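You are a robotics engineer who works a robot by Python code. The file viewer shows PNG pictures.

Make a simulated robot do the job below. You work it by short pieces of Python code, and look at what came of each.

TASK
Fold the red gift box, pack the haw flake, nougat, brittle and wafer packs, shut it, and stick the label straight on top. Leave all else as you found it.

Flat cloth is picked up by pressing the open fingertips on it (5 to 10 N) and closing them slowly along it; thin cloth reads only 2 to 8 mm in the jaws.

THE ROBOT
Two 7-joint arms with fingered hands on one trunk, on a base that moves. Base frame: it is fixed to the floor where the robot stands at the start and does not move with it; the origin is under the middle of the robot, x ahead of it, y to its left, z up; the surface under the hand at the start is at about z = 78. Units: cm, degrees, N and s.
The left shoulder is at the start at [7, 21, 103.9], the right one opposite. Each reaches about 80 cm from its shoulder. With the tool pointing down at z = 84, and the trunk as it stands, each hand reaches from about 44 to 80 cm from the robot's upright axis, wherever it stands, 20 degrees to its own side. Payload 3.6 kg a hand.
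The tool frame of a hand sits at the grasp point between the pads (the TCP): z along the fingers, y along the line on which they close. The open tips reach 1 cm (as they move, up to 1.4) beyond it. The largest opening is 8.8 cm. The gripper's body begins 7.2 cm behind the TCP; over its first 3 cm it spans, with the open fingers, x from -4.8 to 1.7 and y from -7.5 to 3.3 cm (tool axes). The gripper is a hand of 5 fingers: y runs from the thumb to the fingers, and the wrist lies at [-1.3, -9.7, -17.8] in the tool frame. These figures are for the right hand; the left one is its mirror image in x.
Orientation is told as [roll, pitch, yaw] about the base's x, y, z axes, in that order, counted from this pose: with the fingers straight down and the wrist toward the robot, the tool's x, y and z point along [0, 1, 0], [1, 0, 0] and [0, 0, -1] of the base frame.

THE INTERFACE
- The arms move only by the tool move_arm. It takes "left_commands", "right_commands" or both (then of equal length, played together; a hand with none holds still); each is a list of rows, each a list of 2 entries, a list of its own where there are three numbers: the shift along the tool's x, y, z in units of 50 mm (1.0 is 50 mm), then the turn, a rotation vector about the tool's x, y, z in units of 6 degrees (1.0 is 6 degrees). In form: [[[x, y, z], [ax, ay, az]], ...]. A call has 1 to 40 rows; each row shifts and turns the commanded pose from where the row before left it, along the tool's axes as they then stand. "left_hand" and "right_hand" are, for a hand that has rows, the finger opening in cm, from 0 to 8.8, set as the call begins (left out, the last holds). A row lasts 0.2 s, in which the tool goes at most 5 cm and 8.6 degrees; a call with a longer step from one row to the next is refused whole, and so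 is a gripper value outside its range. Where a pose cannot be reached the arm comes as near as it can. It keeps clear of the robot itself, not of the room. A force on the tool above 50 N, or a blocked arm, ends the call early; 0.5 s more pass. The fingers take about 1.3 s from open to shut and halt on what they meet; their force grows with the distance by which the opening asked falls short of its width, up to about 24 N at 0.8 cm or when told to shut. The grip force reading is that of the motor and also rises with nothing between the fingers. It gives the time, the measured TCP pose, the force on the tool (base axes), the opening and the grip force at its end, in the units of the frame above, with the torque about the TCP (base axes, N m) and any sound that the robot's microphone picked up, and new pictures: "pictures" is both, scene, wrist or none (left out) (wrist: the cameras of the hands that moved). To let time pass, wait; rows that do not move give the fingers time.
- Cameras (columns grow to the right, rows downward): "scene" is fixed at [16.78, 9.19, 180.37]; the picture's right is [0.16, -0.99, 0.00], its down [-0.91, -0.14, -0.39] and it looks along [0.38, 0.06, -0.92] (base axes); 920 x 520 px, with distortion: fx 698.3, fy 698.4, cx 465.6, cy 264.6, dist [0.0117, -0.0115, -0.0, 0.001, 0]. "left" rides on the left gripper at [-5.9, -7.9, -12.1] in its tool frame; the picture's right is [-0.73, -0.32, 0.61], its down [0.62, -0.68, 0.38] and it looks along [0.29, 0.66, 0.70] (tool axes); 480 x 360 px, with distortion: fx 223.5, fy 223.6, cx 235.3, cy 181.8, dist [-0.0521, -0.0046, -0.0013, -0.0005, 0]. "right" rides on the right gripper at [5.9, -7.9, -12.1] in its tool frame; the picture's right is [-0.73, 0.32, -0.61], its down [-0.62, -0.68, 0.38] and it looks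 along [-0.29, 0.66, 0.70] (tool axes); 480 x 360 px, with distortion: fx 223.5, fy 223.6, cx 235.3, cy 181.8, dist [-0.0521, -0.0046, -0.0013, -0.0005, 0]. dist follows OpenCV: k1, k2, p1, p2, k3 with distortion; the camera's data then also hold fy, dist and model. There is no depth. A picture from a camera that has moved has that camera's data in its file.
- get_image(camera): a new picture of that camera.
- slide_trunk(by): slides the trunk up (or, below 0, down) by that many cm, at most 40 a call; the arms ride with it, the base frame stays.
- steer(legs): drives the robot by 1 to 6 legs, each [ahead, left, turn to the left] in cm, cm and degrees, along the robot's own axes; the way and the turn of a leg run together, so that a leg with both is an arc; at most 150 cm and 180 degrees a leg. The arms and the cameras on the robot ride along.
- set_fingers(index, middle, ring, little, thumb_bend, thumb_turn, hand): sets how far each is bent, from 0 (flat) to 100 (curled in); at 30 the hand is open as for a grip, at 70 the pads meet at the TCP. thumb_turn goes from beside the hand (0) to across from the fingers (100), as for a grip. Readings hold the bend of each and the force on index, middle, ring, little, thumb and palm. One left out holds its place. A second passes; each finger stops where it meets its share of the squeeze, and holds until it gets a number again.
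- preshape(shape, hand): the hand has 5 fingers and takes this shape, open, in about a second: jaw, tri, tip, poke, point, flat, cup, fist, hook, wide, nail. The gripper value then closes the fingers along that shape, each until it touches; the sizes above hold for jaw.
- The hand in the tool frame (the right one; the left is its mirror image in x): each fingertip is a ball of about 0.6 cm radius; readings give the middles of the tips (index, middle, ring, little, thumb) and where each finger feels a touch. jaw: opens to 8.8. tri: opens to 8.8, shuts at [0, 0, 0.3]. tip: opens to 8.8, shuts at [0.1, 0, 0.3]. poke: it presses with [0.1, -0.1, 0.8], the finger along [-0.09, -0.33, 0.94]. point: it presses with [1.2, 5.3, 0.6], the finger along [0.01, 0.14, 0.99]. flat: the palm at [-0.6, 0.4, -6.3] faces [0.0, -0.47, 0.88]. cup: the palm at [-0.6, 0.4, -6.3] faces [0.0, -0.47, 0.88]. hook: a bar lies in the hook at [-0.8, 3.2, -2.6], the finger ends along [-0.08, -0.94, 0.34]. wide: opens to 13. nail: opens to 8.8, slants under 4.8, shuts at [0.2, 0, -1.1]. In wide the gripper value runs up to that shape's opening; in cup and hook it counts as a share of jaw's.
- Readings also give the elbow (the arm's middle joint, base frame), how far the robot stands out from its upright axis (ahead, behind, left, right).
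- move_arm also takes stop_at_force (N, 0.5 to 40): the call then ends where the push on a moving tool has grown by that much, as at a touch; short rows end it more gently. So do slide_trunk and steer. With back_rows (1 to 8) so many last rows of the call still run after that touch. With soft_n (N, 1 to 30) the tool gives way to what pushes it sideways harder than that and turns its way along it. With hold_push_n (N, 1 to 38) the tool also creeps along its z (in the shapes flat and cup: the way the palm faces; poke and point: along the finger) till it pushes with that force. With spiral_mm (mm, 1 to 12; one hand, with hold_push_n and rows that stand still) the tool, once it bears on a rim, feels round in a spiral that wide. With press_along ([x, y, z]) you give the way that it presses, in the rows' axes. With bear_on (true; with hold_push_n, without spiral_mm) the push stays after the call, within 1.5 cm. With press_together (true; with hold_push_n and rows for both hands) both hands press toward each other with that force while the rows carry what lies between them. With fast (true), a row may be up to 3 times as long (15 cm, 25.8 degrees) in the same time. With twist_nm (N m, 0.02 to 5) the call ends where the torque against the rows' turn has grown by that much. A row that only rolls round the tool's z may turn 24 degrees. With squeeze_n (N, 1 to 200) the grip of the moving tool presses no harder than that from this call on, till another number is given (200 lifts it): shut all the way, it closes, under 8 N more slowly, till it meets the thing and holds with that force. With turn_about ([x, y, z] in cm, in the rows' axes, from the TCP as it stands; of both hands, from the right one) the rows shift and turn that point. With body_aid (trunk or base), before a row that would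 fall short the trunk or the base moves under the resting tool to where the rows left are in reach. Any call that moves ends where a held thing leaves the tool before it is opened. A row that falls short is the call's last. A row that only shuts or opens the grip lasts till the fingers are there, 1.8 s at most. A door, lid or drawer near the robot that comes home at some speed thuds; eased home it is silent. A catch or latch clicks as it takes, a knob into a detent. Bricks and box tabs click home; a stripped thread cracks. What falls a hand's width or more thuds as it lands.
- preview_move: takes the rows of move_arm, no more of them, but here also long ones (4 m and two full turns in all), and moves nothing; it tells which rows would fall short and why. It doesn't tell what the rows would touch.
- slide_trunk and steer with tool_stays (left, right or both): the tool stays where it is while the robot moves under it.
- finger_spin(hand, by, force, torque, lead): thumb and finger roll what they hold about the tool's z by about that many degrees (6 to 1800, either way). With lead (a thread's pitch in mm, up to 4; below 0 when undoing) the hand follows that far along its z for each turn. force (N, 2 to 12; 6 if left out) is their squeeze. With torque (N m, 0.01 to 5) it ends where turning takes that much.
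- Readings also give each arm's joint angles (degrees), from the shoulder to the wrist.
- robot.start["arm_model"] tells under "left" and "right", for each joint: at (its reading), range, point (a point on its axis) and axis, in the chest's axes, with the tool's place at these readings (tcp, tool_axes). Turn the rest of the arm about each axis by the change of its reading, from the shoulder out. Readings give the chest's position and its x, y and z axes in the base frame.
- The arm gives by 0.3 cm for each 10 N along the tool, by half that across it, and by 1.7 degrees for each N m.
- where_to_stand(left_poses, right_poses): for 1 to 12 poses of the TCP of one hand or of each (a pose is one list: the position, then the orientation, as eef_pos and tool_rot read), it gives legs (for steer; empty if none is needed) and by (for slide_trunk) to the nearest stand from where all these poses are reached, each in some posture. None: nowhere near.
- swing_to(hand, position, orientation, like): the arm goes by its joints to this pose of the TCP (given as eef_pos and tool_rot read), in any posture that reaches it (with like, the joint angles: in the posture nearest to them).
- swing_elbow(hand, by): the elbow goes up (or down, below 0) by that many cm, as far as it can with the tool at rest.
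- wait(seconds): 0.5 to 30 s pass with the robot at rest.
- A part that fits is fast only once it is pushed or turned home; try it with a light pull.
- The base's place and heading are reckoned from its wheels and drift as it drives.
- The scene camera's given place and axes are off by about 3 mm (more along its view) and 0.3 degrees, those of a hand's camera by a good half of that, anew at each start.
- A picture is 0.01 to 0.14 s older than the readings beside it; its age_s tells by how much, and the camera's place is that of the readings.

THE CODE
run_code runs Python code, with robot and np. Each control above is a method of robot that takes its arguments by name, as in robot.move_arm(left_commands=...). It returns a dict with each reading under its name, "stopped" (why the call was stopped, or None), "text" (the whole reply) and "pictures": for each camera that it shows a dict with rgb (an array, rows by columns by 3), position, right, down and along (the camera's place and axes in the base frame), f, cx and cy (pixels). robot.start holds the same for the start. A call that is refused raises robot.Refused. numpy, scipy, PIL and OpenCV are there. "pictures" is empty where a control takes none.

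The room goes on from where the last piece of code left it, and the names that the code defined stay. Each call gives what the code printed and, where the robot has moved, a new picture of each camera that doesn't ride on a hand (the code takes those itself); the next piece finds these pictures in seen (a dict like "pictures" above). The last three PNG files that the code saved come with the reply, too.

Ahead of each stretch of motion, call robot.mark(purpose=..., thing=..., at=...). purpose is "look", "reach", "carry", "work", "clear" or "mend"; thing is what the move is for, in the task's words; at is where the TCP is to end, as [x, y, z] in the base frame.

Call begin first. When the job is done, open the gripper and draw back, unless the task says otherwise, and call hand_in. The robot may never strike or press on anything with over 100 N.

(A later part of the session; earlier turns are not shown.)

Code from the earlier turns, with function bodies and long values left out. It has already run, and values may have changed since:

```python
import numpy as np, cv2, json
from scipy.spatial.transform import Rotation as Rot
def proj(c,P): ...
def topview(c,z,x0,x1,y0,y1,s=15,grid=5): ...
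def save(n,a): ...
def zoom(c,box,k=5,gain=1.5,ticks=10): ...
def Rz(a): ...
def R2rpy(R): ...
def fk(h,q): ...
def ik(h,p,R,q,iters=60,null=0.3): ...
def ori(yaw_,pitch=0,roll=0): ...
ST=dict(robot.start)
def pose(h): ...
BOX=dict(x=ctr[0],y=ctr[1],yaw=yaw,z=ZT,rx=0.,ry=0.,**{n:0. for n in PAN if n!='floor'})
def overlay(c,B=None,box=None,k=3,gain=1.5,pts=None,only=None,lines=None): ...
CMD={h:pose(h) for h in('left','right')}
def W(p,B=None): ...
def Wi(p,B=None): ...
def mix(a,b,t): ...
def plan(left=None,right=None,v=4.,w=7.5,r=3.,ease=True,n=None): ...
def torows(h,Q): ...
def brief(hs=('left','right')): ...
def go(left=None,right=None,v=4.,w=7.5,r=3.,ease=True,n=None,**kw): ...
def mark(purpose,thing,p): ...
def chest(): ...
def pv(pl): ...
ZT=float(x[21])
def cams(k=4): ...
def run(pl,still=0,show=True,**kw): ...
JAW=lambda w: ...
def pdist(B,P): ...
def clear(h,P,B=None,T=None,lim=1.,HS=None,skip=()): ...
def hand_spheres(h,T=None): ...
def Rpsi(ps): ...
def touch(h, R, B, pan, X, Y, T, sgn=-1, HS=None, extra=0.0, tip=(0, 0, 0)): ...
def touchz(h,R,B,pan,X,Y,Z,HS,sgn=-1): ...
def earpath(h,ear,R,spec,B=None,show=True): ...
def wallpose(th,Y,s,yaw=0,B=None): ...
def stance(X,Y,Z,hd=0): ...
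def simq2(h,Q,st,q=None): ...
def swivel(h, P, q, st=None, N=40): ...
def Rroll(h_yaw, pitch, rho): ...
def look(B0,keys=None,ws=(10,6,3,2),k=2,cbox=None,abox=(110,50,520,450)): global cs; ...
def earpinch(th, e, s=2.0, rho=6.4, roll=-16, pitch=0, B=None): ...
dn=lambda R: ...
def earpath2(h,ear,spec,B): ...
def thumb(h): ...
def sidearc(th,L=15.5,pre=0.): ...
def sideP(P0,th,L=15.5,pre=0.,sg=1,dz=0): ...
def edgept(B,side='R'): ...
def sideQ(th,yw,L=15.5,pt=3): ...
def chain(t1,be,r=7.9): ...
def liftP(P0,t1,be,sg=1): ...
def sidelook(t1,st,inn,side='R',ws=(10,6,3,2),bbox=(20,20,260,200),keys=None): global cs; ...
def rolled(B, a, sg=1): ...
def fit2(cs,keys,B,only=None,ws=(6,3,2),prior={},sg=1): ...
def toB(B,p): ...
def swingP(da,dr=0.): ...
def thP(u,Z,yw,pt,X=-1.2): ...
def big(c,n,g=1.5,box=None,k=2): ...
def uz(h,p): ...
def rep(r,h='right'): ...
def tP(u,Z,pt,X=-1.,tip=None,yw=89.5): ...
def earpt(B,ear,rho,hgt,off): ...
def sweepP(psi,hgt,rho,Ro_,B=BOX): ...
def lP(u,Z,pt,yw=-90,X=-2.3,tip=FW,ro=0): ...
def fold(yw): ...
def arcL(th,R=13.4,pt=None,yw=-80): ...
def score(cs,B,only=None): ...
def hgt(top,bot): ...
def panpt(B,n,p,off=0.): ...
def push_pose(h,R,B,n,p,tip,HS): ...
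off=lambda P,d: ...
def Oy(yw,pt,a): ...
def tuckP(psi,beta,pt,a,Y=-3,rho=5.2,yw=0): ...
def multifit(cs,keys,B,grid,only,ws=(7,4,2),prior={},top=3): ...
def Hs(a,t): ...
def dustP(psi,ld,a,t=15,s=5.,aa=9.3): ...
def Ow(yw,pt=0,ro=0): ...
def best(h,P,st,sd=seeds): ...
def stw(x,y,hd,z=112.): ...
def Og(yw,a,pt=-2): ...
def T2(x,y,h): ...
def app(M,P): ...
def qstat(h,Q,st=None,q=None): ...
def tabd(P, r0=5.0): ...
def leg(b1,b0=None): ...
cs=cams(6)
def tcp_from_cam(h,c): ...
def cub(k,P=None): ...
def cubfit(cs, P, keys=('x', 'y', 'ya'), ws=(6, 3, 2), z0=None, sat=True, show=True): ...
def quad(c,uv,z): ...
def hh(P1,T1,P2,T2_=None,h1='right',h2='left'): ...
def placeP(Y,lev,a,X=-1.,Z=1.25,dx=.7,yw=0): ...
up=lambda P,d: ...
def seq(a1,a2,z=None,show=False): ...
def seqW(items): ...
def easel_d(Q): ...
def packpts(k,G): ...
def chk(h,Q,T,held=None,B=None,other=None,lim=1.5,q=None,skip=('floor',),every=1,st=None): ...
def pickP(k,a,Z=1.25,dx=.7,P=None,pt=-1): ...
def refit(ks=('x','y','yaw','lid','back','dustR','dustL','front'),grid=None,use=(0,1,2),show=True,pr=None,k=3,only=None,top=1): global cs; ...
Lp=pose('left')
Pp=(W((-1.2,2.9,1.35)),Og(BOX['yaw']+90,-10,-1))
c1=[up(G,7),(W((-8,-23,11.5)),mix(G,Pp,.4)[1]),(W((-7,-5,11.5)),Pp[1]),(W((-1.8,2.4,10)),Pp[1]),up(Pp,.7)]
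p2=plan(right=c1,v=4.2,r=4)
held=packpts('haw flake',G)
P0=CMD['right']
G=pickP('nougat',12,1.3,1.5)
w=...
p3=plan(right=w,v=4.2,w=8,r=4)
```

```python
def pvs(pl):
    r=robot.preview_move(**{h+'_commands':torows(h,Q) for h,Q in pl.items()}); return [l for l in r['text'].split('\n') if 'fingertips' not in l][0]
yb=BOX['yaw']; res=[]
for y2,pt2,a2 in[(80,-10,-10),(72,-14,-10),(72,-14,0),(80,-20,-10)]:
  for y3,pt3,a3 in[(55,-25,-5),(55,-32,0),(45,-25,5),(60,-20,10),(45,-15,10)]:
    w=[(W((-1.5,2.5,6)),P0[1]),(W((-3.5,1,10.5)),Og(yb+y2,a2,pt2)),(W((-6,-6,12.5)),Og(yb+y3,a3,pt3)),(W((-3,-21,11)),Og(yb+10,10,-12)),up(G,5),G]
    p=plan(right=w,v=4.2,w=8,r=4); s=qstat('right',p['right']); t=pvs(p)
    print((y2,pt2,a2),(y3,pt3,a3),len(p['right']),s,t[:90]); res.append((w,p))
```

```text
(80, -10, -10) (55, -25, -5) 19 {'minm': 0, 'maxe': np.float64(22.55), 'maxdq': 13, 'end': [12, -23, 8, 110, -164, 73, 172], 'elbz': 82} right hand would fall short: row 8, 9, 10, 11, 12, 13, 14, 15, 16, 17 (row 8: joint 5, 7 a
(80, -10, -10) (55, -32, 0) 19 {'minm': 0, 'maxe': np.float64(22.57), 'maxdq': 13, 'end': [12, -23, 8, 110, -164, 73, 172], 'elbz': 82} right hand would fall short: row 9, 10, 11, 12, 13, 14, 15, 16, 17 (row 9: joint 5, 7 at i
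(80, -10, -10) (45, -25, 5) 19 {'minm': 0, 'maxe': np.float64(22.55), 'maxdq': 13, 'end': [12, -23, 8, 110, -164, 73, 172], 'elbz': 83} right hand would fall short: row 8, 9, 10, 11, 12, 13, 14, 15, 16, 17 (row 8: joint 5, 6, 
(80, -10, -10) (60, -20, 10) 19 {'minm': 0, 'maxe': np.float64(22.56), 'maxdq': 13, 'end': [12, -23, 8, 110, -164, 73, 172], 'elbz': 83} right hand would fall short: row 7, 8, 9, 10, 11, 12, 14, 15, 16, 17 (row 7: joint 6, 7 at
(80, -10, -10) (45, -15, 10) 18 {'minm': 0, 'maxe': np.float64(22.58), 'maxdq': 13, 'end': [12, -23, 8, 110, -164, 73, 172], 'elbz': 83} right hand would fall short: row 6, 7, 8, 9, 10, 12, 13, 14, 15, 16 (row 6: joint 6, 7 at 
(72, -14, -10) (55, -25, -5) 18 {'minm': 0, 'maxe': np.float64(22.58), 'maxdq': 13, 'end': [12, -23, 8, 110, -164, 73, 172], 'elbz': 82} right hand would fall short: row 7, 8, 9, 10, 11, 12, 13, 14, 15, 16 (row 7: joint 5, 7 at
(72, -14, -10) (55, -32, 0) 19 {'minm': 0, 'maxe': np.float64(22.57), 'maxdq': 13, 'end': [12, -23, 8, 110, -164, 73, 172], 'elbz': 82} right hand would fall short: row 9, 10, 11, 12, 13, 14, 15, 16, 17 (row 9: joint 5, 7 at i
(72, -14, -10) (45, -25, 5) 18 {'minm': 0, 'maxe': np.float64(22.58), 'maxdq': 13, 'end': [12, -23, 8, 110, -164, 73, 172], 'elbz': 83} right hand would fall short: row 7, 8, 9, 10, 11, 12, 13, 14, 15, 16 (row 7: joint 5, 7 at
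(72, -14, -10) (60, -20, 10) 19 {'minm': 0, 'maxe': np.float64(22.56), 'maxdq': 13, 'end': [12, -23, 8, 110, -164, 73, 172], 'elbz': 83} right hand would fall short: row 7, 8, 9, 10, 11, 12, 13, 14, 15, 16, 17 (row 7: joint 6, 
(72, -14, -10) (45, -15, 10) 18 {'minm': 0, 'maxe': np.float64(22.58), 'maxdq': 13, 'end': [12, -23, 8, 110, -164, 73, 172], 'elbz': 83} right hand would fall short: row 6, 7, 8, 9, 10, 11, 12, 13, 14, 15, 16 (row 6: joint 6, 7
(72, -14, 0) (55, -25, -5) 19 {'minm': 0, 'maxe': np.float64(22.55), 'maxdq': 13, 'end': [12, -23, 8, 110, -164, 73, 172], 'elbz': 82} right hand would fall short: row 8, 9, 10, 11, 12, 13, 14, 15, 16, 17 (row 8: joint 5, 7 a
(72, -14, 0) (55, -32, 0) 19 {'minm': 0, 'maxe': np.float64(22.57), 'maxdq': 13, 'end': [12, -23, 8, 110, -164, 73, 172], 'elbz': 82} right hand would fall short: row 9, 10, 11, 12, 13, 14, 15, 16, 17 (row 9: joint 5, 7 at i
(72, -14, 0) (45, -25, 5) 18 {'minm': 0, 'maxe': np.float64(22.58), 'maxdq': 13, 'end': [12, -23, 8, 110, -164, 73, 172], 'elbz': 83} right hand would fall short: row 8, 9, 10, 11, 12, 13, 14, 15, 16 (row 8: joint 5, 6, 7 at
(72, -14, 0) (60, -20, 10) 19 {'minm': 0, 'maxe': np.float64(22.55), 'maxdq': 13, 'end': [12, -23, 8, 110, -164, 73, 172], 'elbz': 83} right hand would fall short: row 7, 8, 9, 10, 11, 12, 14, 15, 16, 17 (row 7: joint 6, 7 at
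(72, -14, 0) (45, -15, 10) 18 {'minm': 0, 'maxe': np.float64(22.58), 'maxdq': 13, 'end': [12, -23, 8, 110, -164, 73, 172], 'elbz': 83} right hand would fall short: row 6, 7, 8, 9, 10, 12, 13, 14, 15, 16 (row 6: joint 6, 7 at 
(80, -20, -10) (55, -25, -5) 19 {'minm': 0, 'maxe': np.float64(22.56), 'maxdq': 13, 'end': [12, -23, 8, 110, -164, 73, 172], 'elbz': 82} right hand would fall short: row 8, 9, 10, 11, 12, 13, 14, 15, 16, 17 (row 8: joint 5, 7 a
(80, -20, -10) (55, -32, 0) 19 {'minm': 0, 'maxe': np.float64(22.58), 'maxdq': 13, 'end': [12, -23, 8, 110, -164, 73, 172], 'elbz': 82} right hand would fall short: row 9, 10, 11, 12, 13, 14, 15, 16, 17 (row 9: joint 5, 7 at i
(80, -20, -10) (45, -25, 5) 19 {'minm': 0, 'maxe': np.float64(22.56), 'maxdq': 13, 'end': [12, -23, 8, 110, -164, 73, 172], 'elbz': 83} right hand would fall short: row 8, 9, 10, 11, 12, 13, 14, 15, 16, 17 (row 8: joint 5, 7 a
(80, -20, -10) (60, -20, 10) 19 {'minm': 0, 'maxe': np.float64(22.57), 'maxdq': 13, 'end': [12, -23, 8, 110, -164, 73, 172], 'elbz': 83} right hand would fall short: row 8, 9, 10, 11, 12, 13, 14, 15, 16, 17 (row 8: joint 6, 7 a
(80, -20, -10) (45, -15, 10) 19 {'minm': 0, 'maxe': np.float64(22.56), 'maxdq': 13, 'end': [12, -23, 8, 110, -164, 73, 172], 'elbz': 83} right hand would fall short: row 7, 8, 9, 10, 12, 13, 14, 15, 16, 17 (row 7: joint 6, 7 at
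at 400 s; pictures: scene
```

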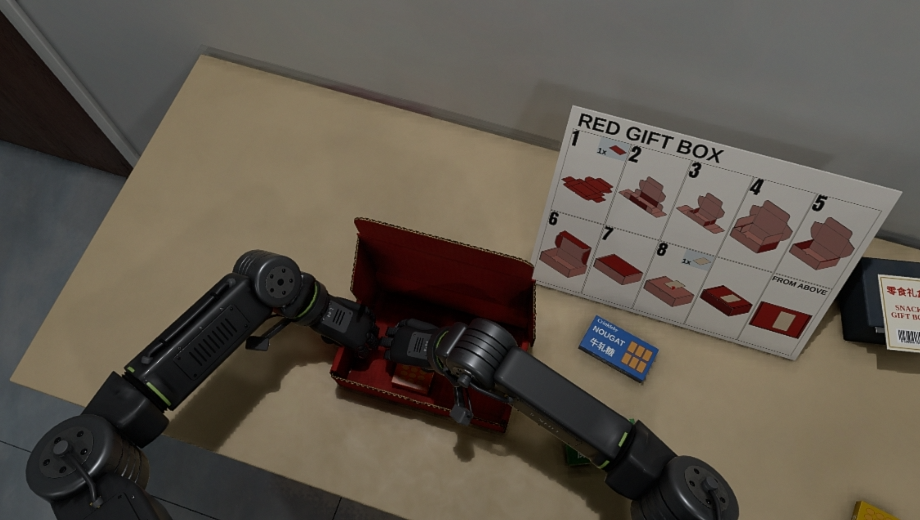

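```python
def fkw(h,q,st=None):
    c,Rc=st or chest(); t,Rt,P,A=fk(h,q); return (Rc@t+c,Rc@Rt)
def ikw(h,P,q,st=None,null=0.,iters=60):
    c,Rc=st or chest(); return ik(h,Rc.T@(P[0]-c),Rc.T@P[1],q,iters=iters,null=null)
q0=np.array(ST['right_joint angles']); print((fkw('right',q0)[0]-pose('right')[0]).round(2))
U=(W((-2.5,2.,10.)),Og(yb+88,-10,-4)); qU=ikw('right',U,q0)[0]; print('qU',qU.round())
for qg0 in([75,40,-101,105,29,-63,110],[50,40,-80,105,10,-65,100],[95,40,-120,105,45,-65,120]):
    qG,e,m,_=ikw('right',up(G,8),qg0); print('qG',qG.round(),round(e,2))
    Ps=[fkw('right',qU+(qG-qU)*t) for t in np.linspace(0,1,9)]
    for P in Ps: print('   ',Wi(P[0]).round(1),R2rpy(Rz(yb).T@P[1]).round(0))
    w=[(W((-1.5,2.5,6)),P0[1])]+Ps+[up(G,4),G]
    p=plan(right=w,v=4.2,w=8,r=2); print(len(p['right']),qstat('right',p['right']),pvs(p)[:120])
```

```text
[ 0.08 -0.14  0.04]
qU [  51.    0.  -57.   92. -131.   74.  162.]
qG [  87.   39. -101.  109.   43.  -72.  105.] 0.0
    [-2.5  2.  10. ] [-10.  -4.  88.]
    [-6.4  5.3 13.8] [ -7. -21.  99.]
    [-8.7  6.7 18.7] [ -1. -38. 100.]
    [-7.8  6.5 23.4] [ 11. -51.  87.]
    [-3.3  5.  26.2] [ 33. -55.  57.]
    [ 3.2  1.5 25.6] [ 47. -47.  29.]
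    [ 9.1 -4.7 21.4] [ 44. -33.  10.]
    [ 11.6 -13.8  15.1] [ 31. -17.  -3.]
    [  8.8 -24.4   9.3] [ 12.  -1. -15.]
28 {'minm': 0, 'maxe': np.float64(23.28), 'maxdq': 13, 'end': [12, -23, 8, 110, -164, 73, 172], 'elbz': 85} right hand would fall short: row 15, 16, 17, 18, 19, 20, 21, 22, 23, 24, 25 (row 15: the arm would meet the robot's body
qG [ 75.  39. -86. 109.  38. -78.  97.] 0.0
    [-2.5  2.  10. ] [-10.  -4.  88.]
    [-5.7  5.3 14.2] [ -7. -23.  98.]
    [-7.1  6.5 19.8] [ -3. -42.  98.]
    [-5.2  5.9 25.3] [ 11. -57.  82.]
    [-0.1  3.5 28.4] [ 38. -61.  45.]
    [ 6.4 -0.8 27.6] [ 53. -51.  16.]
    [11.7 -7.1 22.8] [ 48. -36.   1.]
    [ 12.9 -15.2  15.7] [ 32. -19.  -8.]
    [  8.8 -24.4   9.3] [ 12.  -1. -16.]
29 {'minm': 0, 'maxe': np.float64(23.35), 'maxdq': 13, 'end': [12, -23, 8, 110, -164, 73, 172], 'elbz': 85} right hand would fall short: row 16, 17, 18, 19, 20, 21, 22, 23, 24, 25, 26 (row 16: the arm would meet the robot's body
qG [ 101.   35. -119.  109.   48.  -63.  114.] 0.0
    [-2.5  2.  10. ] [-10.  -4.  88.]
    [-7.4  5.5 13.5] [ -6. -18. 100.]
    [-10.9   6.9  17.4] [  1. -32. 103.]
    [-11.2   7.1  21.1] [ 13. -43.  92.]
    [-7.7  6.3 23.2] [ 30. -46.  68.]
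    [-1.4  3.6 22.6] [ 41. -39.  42.]
    [ 5.5 -2.4 19. ] [ 41. -27.  21.]
    [  9.7 -12.2  13.9] [ 30. -14.   3.]
    [  8.8 -24.4   9.3] [ 12.  -1. -15.]
27 {'minm': 0, 'maxe': np.float64(23.15), 'maxdq': 13, 'end': [12, -23, 8, 110, -164, 73, 172], 'elbz': 85} every row is in reach
at 400 s; pictures: scene
```

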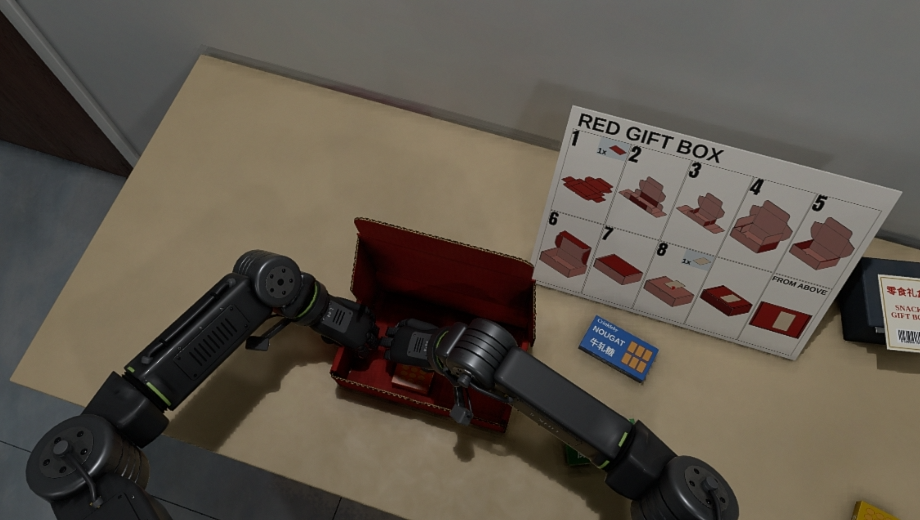

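```python
print(ST['right_elbow'])
rng=np.random.default_rng(1); good=[]
import time; t0=time.time()
def handclr(Q,T,B=None,h='right'):
    N,C,Rr=hand_spheres(h,T); o=(99,)
    for i,P in enumerate(Q):
        X=C@P[1].T+P[0]; D=dict(pdist(B or BOX,X)); D['easel']=easel_d(X); D.pop('floor',0); D.pop('table',0)
        for n,d in D.items():
            d=d-Rr; j=d.argmin()
            if d[j]<o[0]: o=(round(float(d[j]),1),i,str(N[j]),n)
    return o
for it in range(70):
    a2,pt2,y2=rng.uniform(-10,15),rng.uniform(-30,0),rng.uniform(75,100)
    a3,pt3,y3=rng.uniform(0,35),rng.uniform(-40,-5),rng.uniform(50,90)
    w=[(W((-1.5,2.5,6)),P0[1]),(W((-5,0,11)),Rz(yb)@ori(y2,pt2,a2)),(W((rng.uniform(-12,-7),-8,rng.uniform(11,15))),Rz(yb)@ori(y3,pt3,a3)),(W((-3,-21,11)),Rz(yb)@ori(rng.uniform(15,40),-15,rng.uniform(12,30))),up(G,5),G]
    p=plan(right=w,v=4.2,w=8,r=4); hc=handclr(p['right'][2:-2],JAW(7))
    if hc[0]<1.5: continue
    t=pvs(p)
    if t.startswith('every'): good.append((len(p['right']),hc,w,p)); print(len(p['right']),hc,[R2rpy(Rz(yb).T@x[1]).round(0).tolist() for x in w[1:4]],Wi(w[2][0]).round(0),qstat('right',p['right']))
print(time.time()-t0)
```

```text
[25.18, -15.45, 95.36]
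20 (1.7, 6, 'little', 'dustR') [[6.0, -4.0, 90.0], [9.0, -11.0, 70.0], [27.0, -15.0, 19.0]] [-9. -8. 14.] {'minm': 0, 'maxe': np.float64(22.07), 'maxdq': 13, 'end': [12, -23, 8, 110, -164, 73, 172], 'elbz': 82}
20 (1.9, 2, 'thumb', 'front') [[5.0, -5.0, 93.0], [13.0, -24.0, 65.0], [18.0, -15.0, 22.0]] [-11.  -8.  12.] {'minm': 0, 'maxe': np.float64(22.23), 'maxdq': 13, 'end': [12, -23, 8, 110, -164, 73, 172], 'elbz': 82}
22 (1.5, 2, 'flange', 'dustR') [[10.0, -11.0, 84.0], [27.0, -39.0, 68.0], [16.0, -15.0, 18.0]] [-10.  -8.  13.] {'minm': 0, 'maxe': np.float64(22.3), 'maxdq': 13, 'end': [12, -23, 8, 110, -164, 73, 172], 'elbz': 82}
23 (1.9, 3, 'flange', 'dustR') [[-1.0, -2.0, 95.0], [34.0, -33.0, 69.0], [14.0, -15.0, 21.0]] [-10.  -8.  13.] {'minm': 0, 'maxe': np.float64(22.32), 'maxdq': 13, 'end': [12, -23, 8, 110, -164, 73, 172], 'elbz': 82}
20 (2.2, 1, 'wrist', 'tuck') [[14.0, -1.0, 91.0], [10.0, -15.0, 59.0], [18.0, -15.0, 25.0]] [-10.  -8.  13.] {'minm': 0, 'maxe': np.float64(22.18), 'maxdq': 13, 'end': [12, -23, 8, 110, -164, 73, 172], 'elbz': 82}
21 (1.6, 0, 'wrist', 'dustR') [[7.0, -17.0, 85.0], [25.0, -29.0, 71.0], [15.0, -15.0, 28.0]] [-11.  -8.  13.] {'minm': 0, 'maxe': np.float64(22.24), 'maxdq': 13, 'end': [12, -23, 8, 110, -164, 73, 172], 'elbz': 82}
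20 (2.5, 6, 'little', 'dustR') [[10.0, -0.0, 87.0], [10.0, -20.0, 65.0], [28.0, -15.0, 35.0]] [-11.  -8.  13.] {'minm': 0, 'maxe': np.float64(21.91), 'maxdq': 13, 'end': [12, -23, 8, 110, -164, 73, 172], 'elbz': 83}
21 (2.0, 6, 'little', 'dustR') [[6.0, -5.0, 98.0], [6.0, -11.0, 81.0], [19.0, -15.0, 39.0]] [-11.  -8.  12.] {'minm': 0, 'maxe': np.float64(22.18), 'maxdq': 15, 'end': [12, -23, 8, 110, -164, 73, 172], 'elbz': 83}
27.863522052764893
at 400 s; pictures: scene
```

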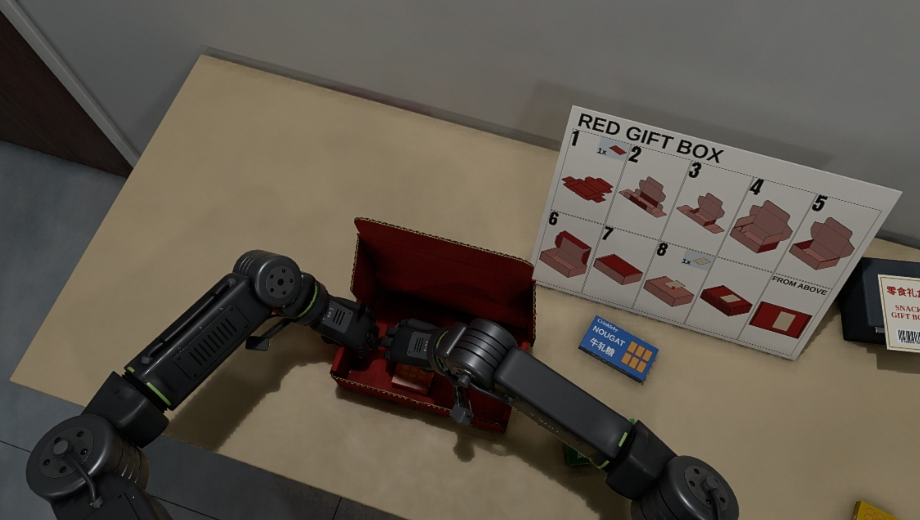

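```python
for gi in (6,7,4):
    w=good[gi][2]; ok=0
    for it in range(6):
        w2=[w[0]]+[(P[0]+rng.normal(0,.6,3),Rot.from_rotvec(rng.normal(0,.025,3)).as_matrix()@P[1]) for P in w[1:4]]+w[4:]
        ok+=pvs(plan(right=w2,v=4.2,w=8,r=4)).startswith('every')
    print(gi,ok,handclr(good[gi][3]['right'],JAW(6.8)))
```

```text
6 5 (1.9, 19, 'index', 'easel')
7 6 (1.9, 20, 'index', 'easel')
4 6 (1.9, 19, 'index', 'easel')
at 400 s; pictures: scene
```

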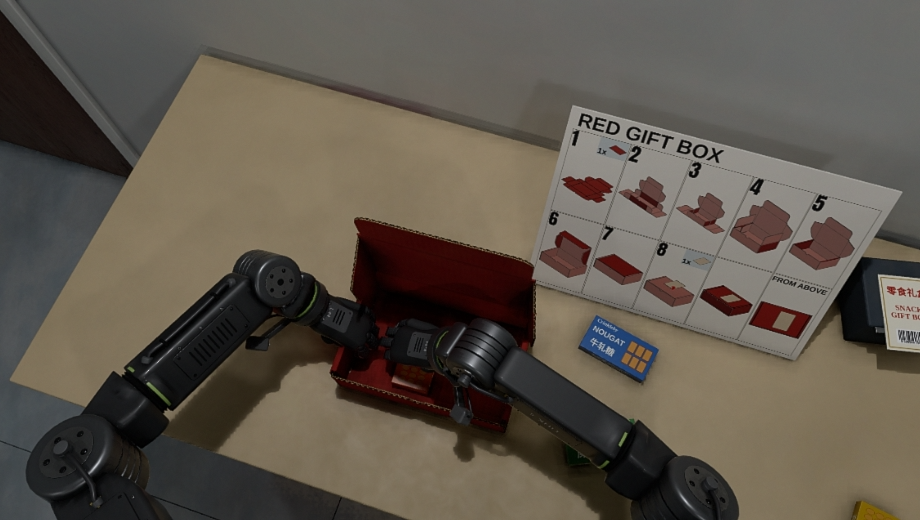

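```python
w=good[7][2][:4]+[up(G,7),up(G,3.5)]
p=plan(right=w,v=4.2,w=8,r=4); t=pvs(p); print(t,handclr(p['right'][2:],JAW(6.4)))
if t.startswith('every'):
    mark('reach','nougat pack',G[0])
    r=run(p); print(ST['right_elbow']); brief(('left',))
    cs=cams(3); save('b.png',overlay(cs[2],None,None,3,lines=cub('nougat')+cub('wafer')))
```

```text
every row is in reach (2.3, 6, 'little', 'dustR')
t 406.0 stopped: None ["right joints allow a turn about the tool's z of: [110.0, -160.0]", 'stops so far: 1, the hardest at 52 N']
right box [  8.99 -24.39   4.84] rpy [ 12.2  -0.9 -15.5] err [0.22 0.   0.04] 0.2 F [0.2, 0.5, 0.6] w 6.35 ff [0.0, 0.0, 0.0, 0.1, 0.0, 0.1] q [101, 30, -127, 106, 43, -57, 122]
[26.54, -30.73, 115.54]
left box [-2.1  12.74  1.01] rpy [ -0.3   0.  -92.5] err [-0.23  0.08 -0.06] 0.6 F [-1.1, 0.8, -0.6] w 0.77 ff [13.3, 4.8, 1.7, 0.2, 19.9, 0.2] q [53, 59, -65, 86, 109, -72, -80]
at 406 s; pictures: scene, b.png
```

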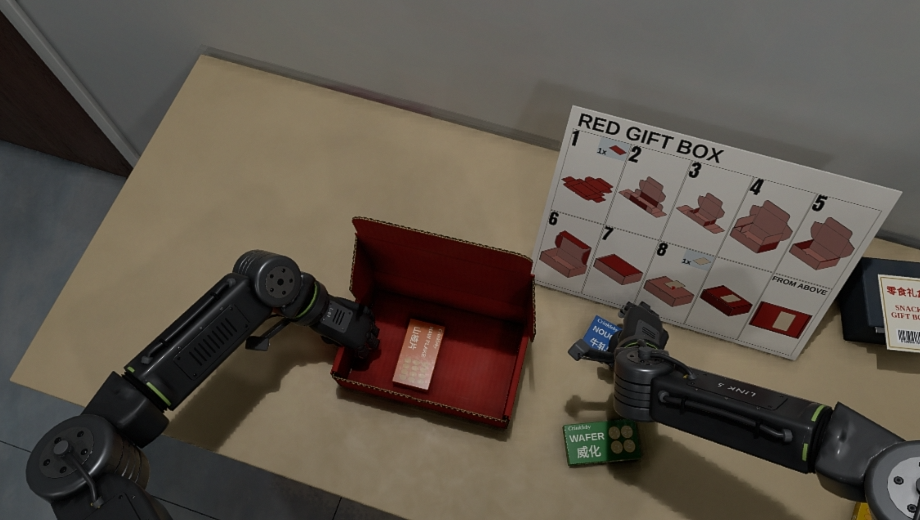

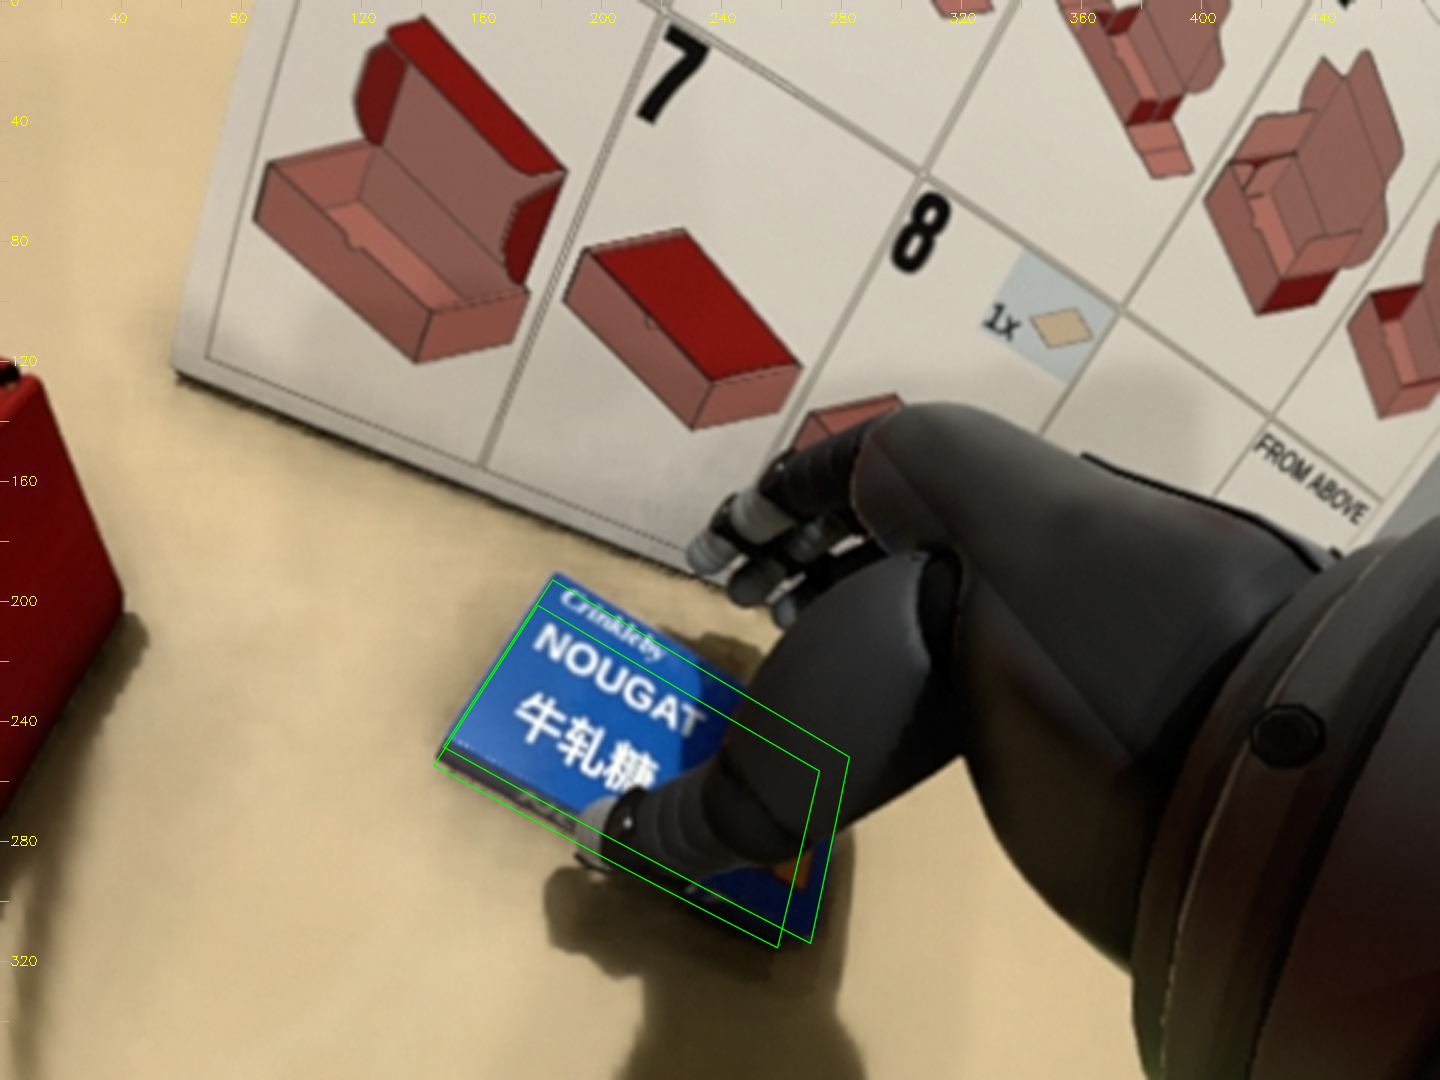

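```python
G=(G[0]+[-.05,0,-.05],G[1])
r=go(right=[G],n=4,right_hand=7.0)
r=run({'right':[CMD['right']]},right_hand=0,squeeze_n=9); print(ST['right_touch'])
Bn=refit(grid={'yaw':[BOX['yaw'],-5]},top=2)
tv=topview(cs[0],ZT+1.9,30,58,0,34,s=30,grid=0); save('c.png',np.clip(tv*1.7,0,255).astype(np.uint8))
```

```text
t 407.3 stopped: None ["right joints allow a turn about the tool's z of: [110.0, -160.0]", 'stops so far: 1, the hardest at 52 N']
right box [  8.86 -24.41   1.21] rpy [ 12.3  -1.  -15.5] err [ 0.14 -0.01 -0.04] 0.3 F [-0.9, 0.0, -0.2] w 7.14 ff [0.1, 0.0, 0.0, 0.0, 0.0, 0.0] q [94, 31, -124, 103, 38, -57, 123]
t 408.8 stopped: None ["right joints allow a turn about the tool's z of: [110.0, -160.0]", 'stops so far: 1, the hardest at 52 N']
right box [  8.84 -24.45   1.2 ] rpy [ 12.3  -1.  -15.5] err [ 0.11 -0.04 -0.05] 0.3 F [0.3, -0.4, 0.1] w 5.63 ff [0.8, 0.0, 0.0, 0.1, 0.7, 0.1] q [94, 31, -124, 103, 38, -57, 123]
[[0.73, 2.59, 0.38], None, None, None, [0.04, -2.97, 0.28]]
105 {'x': 43.72, 'y': 17.03, 'yaw': -4.39, 'lid': 4.12, 'back': 91.29, 'dustR': 76.26, 'dustL': 98.06, 'front': 88.54}
102 {'x': 43.58, 'y': 17.11, 'yaw': -5.1, 'lid': 6.2, 'back': 89.16, 'dustR': 75.75, 'dustL': 96.4, 'front': 88.83}
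at 409 s; pictures: scene, a.png, b.png, c.png
```

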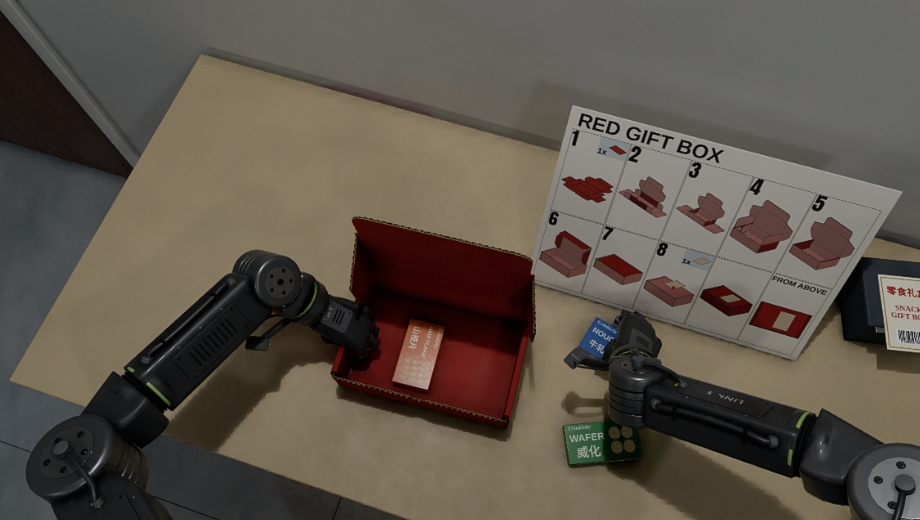

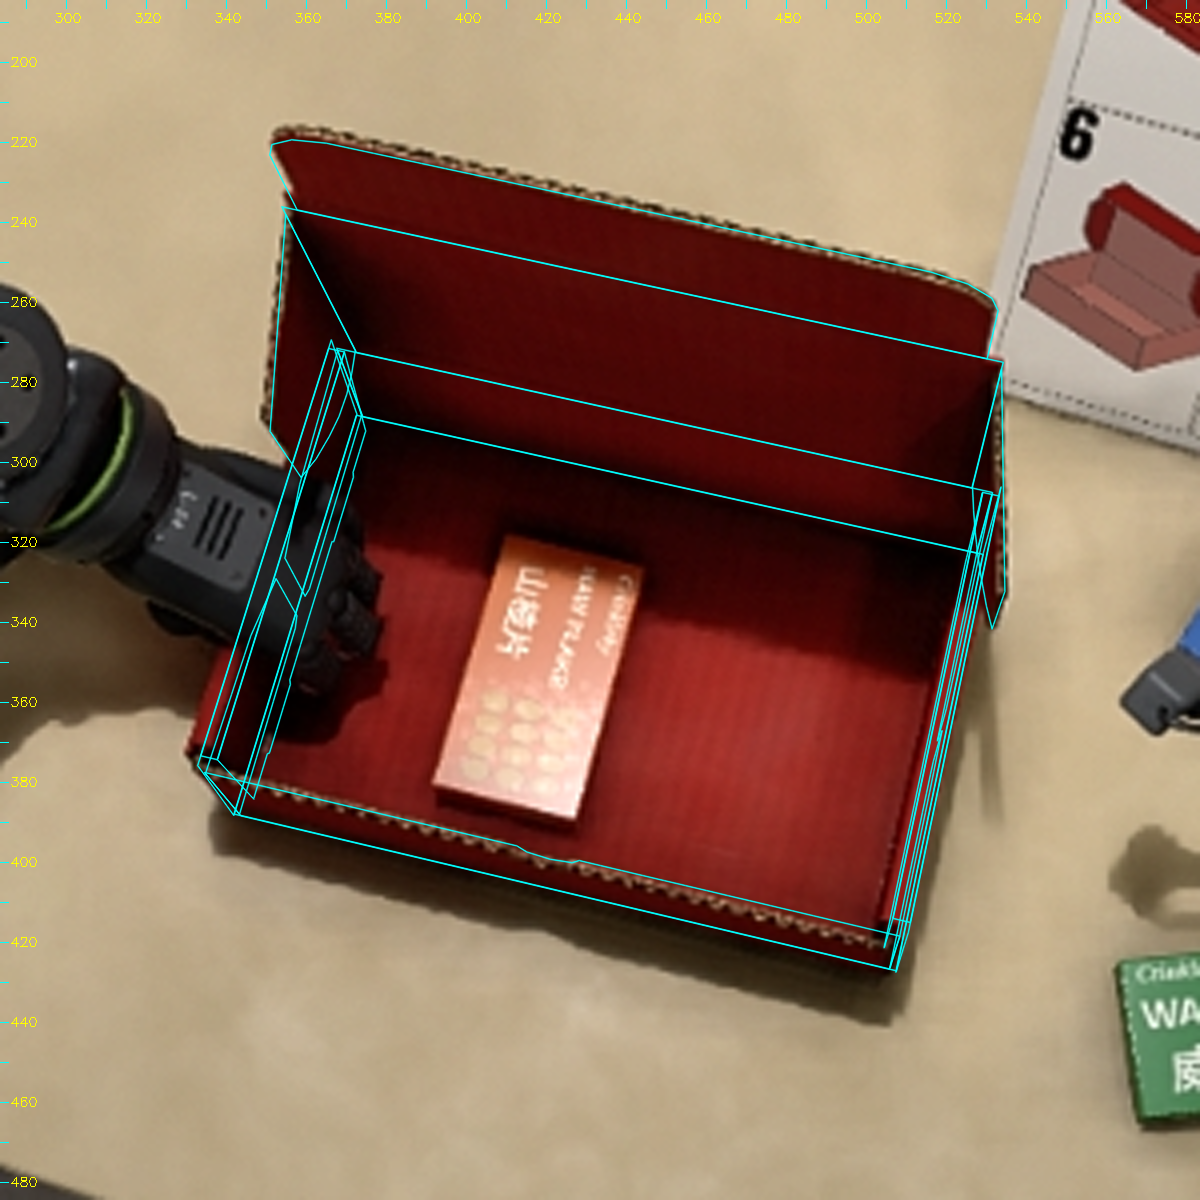

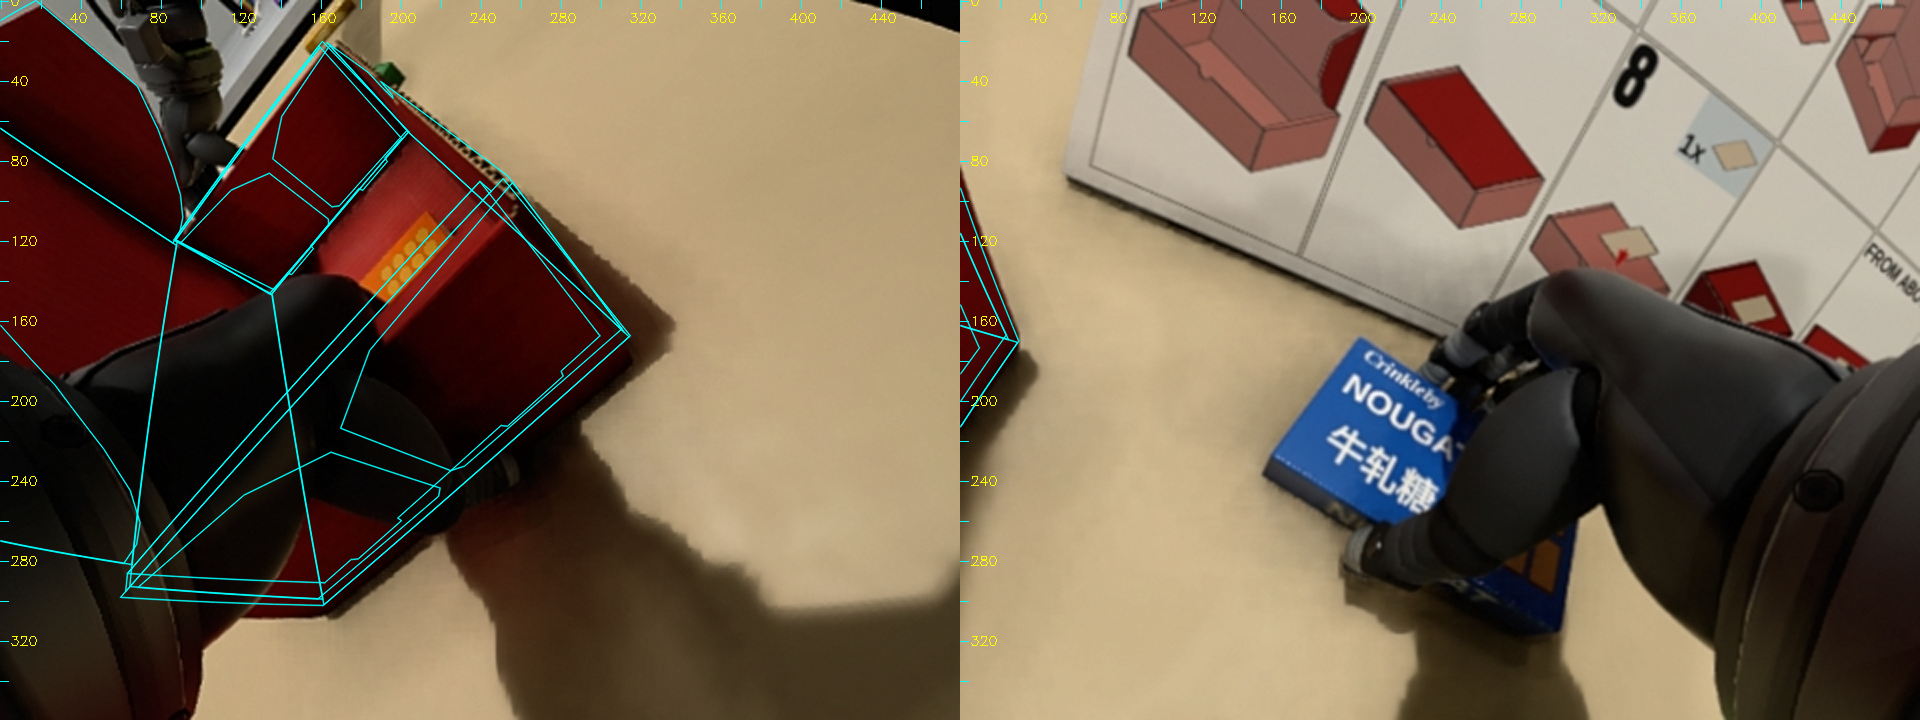

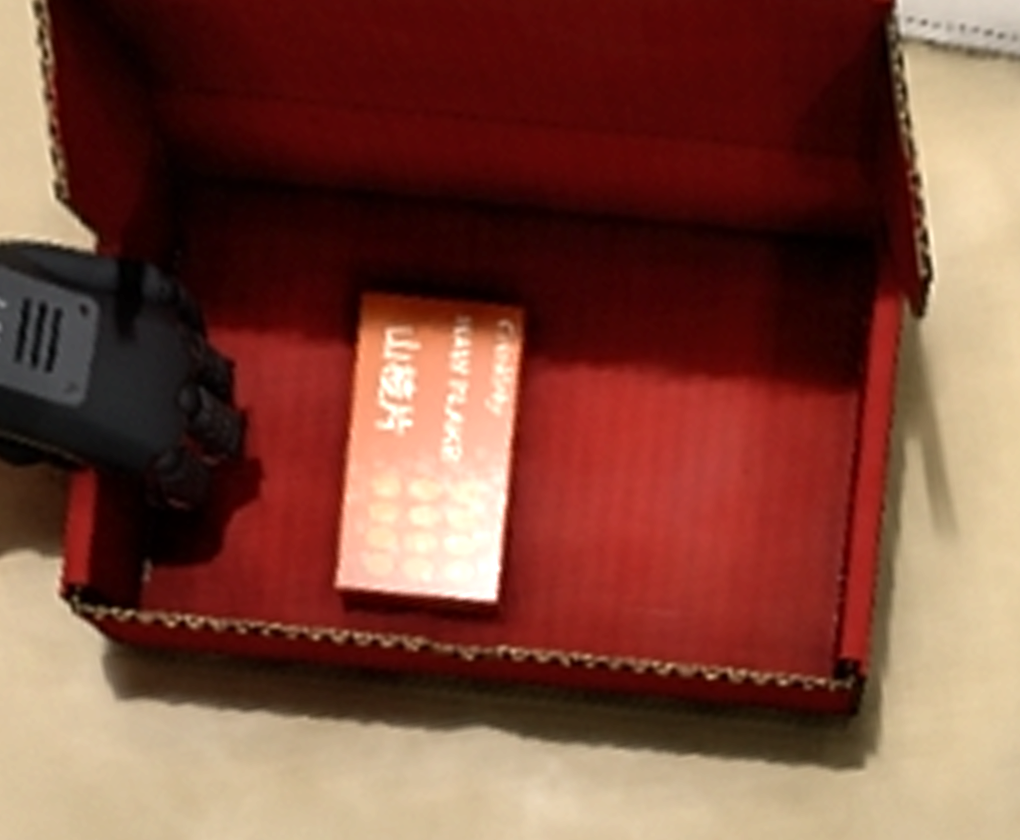

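```python
BOX.update(x=43.6,y=17.2,yaw=-5.2,lid=6.3,back=89.4); yb=BOX['yaw']
held=packpts('nougat',pose('right'))
Pp=(np.array([42.43,12.85,ZT+1.4]),Og(yb,12,-1)); print(Wi(Pp[0]))
c1=[up(G,6),(W((1,-23.5,11.5)),mix(G,Pp,.3)[1]),(W((-7.5,-15,11.5)),mix(G,Pp,.7)[1]),(W((-5,-5,11)),Pp[1]),up(Pp,7.5),up(Pp,2.3)]
p=plan(right=c1,v=4.,r=3)
q=chk('right',p['right'],JAW(5.4),held,other=pose('left'),lim=2.2); print(pvs(p)); print(clear('right',Pp,BOX,JAW(6.4),1.5))
```

```text
[-0.77093302 -4.43813725  1.4       ]
0 [  7.9 -24.8   3. ] [85, 36, -110, 104, 37, -65, 111] 16  [(1.8, 'pack', 'table')]
1 [  7.5 -24.7   6.5] [92, 36, -112, 108, 42, -66, 112] 15  []
2 [  5.1 -24.3   9. ] [98, 37, -115, 115, 45, -67, 114] 14  []
3 [  2.2 -23.6  10.7] [103, 37, -118, 122, 46, -68, 117] 13  []
4 [ -0.7 -21.8  11.5] [108, 34, -120, 127, 47, -69, 122] 12  []
5 [ -3.2 -19.3  11.5] [110, 29, -122, 130, 47, -69, 129] 12  []
6 [ -5.7 -16.8  11.5] [113, 22, -124, 131, 48, -70, 135] 11  []
7 [ -6.9 -13.6  11.4] [114, 15, -123, 130, 50, -69, 138] 12  []
8 [ -6.3 -10.2  11.3] [112, 10, -121, 124, 52, -68, 136] 13  []
9 [-5.4 -6.8 11. ] [110, 5, -119, 117, 54, -67, 132] 14  [(2.1, 'pack', 'inR'), (2.1, 'pack', 'outR'), (2.1, 'pack', 'stripR')]
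10 [-3.  -4.7 10. ] [105, 4, -117, 109, 53, -66, 126] 15  [(1.1, 'pack', 'inR'), (1.1, 'pack', 'stripR'), (1.5, 'pack', 'outR')]
11 [-0.8 -4.4  7.4] [98, 5, -116, 103, 49, -66, 122] 15  [(0.7, 'pack', 'inR'), (0.7, 'pack', 'stripR'), (1.0, 'pack', 'earBR')]
12 [-0.8 -4.4  4.9] [94, 5, -116, 102, 45, -66, 121] 15  [(0.7, 'pack', 'inR'), (1.0, 'pack', 'earBR'), (1.0, 'pack', 'earFR')]
13 [-0.8 -4.4  3.7] [91, 5, -116, 101, 43, -66, 121] 15  [(0.7, 'pack', 'inR'), (1.0, 'pack', 'earBR'), (1.0, 'pack', 'earFR')]
every row is in reach
[(0.22, 'middle', 'floor'), (0.22, 'ring', 'floor'), (0.31, 'thumb', 'floor'), (0.39, 'middle', 'table'), (0.39, 'ring', 'table'), (0.48, 'thumb', 'table'), (0.51, 'index', 'floor'), (0.68, 'index', 'table'), (0.79, 'palm', 'inR'), (0.79, 'palm', 'stripR'), (1.16, 'little', 'inR'), (1.16, 'little', 'stripR'), (1.22, 'little', 'floor'), (1.36, 'palm', 'outR'), (1.39, 'little', 'table')]
at 409 s; pictures: scene
```

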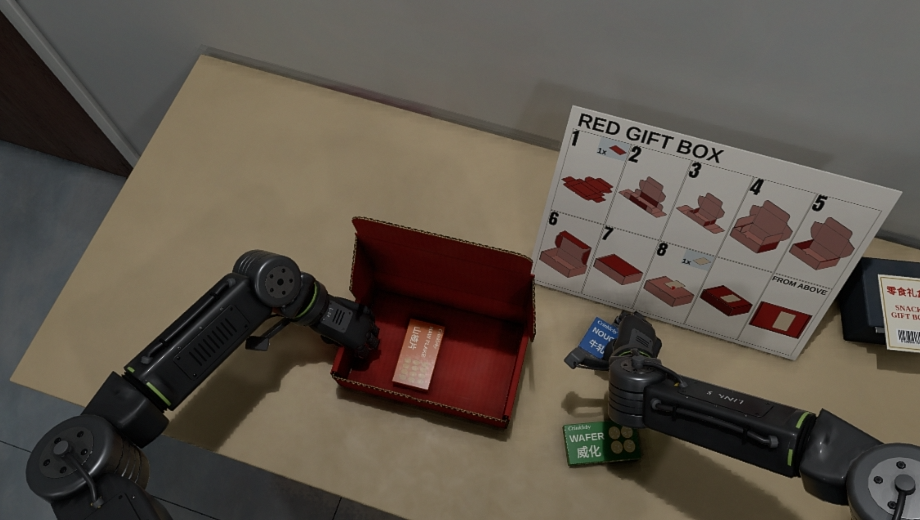

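```python
c1=[up(G,6),(W((1,-23.5,11.5)),mix(G,Pp,.3)[1]),(W((-7.5,-15,11.8)),mix(G,Pp,.7)[1]),(W((-5,-4,11.5)),Pp[1]),(W((-.8,-2.6,9.3)),Pp[1]),(W((-.8,-3.6,5.5)),Pp[1]),up(Pp,2.3)]
p=plan(right=c1,v=3.8,r=3); p['right']=[CMD['right']]+p['right']
mark('carry','nougat pack',Pp[0])
r=run(p); print(ST['right_touch'])
cs=cams(3)
Pn=pose('right'); ln=[(held[:len(held)//2]@Pn[1].T+Pn[0])]
save('a.png',overlay(cs[0],None,(300,200,600,500),4,1.6,lines=ln)); save('b.png',np.hstack([zoom(cs[1],(0,0,480,360),2,2),overlay(cs[2],BOX,None,2,2,lines=ln)]))
```

```text
t 412.5 stopped: None ["right joints allow a turn about the tool's z of: [90.0, -170.0]", 'stops so far: 1, the hardest at 52 N']
right box [-0.66 -4.22  3.59] rpy [12.  -0.9  0.1] err [ 0.13  0.21 -0.11] 0.1 F [0.0, 0.3, 0.0] w 5.08 ff [4.7, 2.1, 1.2, 0.5, 8.5, 0.1] q [94, 3, -119, 101, 44, -64, 124]
[[0.61, 2.73, 0.34], [-0.86, 2.6, 0.3], [-2.28, 2.46, -0.05], [-3.5, 2.5, -1.05], [0.0, -3.01, 0.32]]
at 412 s; pictures: scene, a.png, b.png
```

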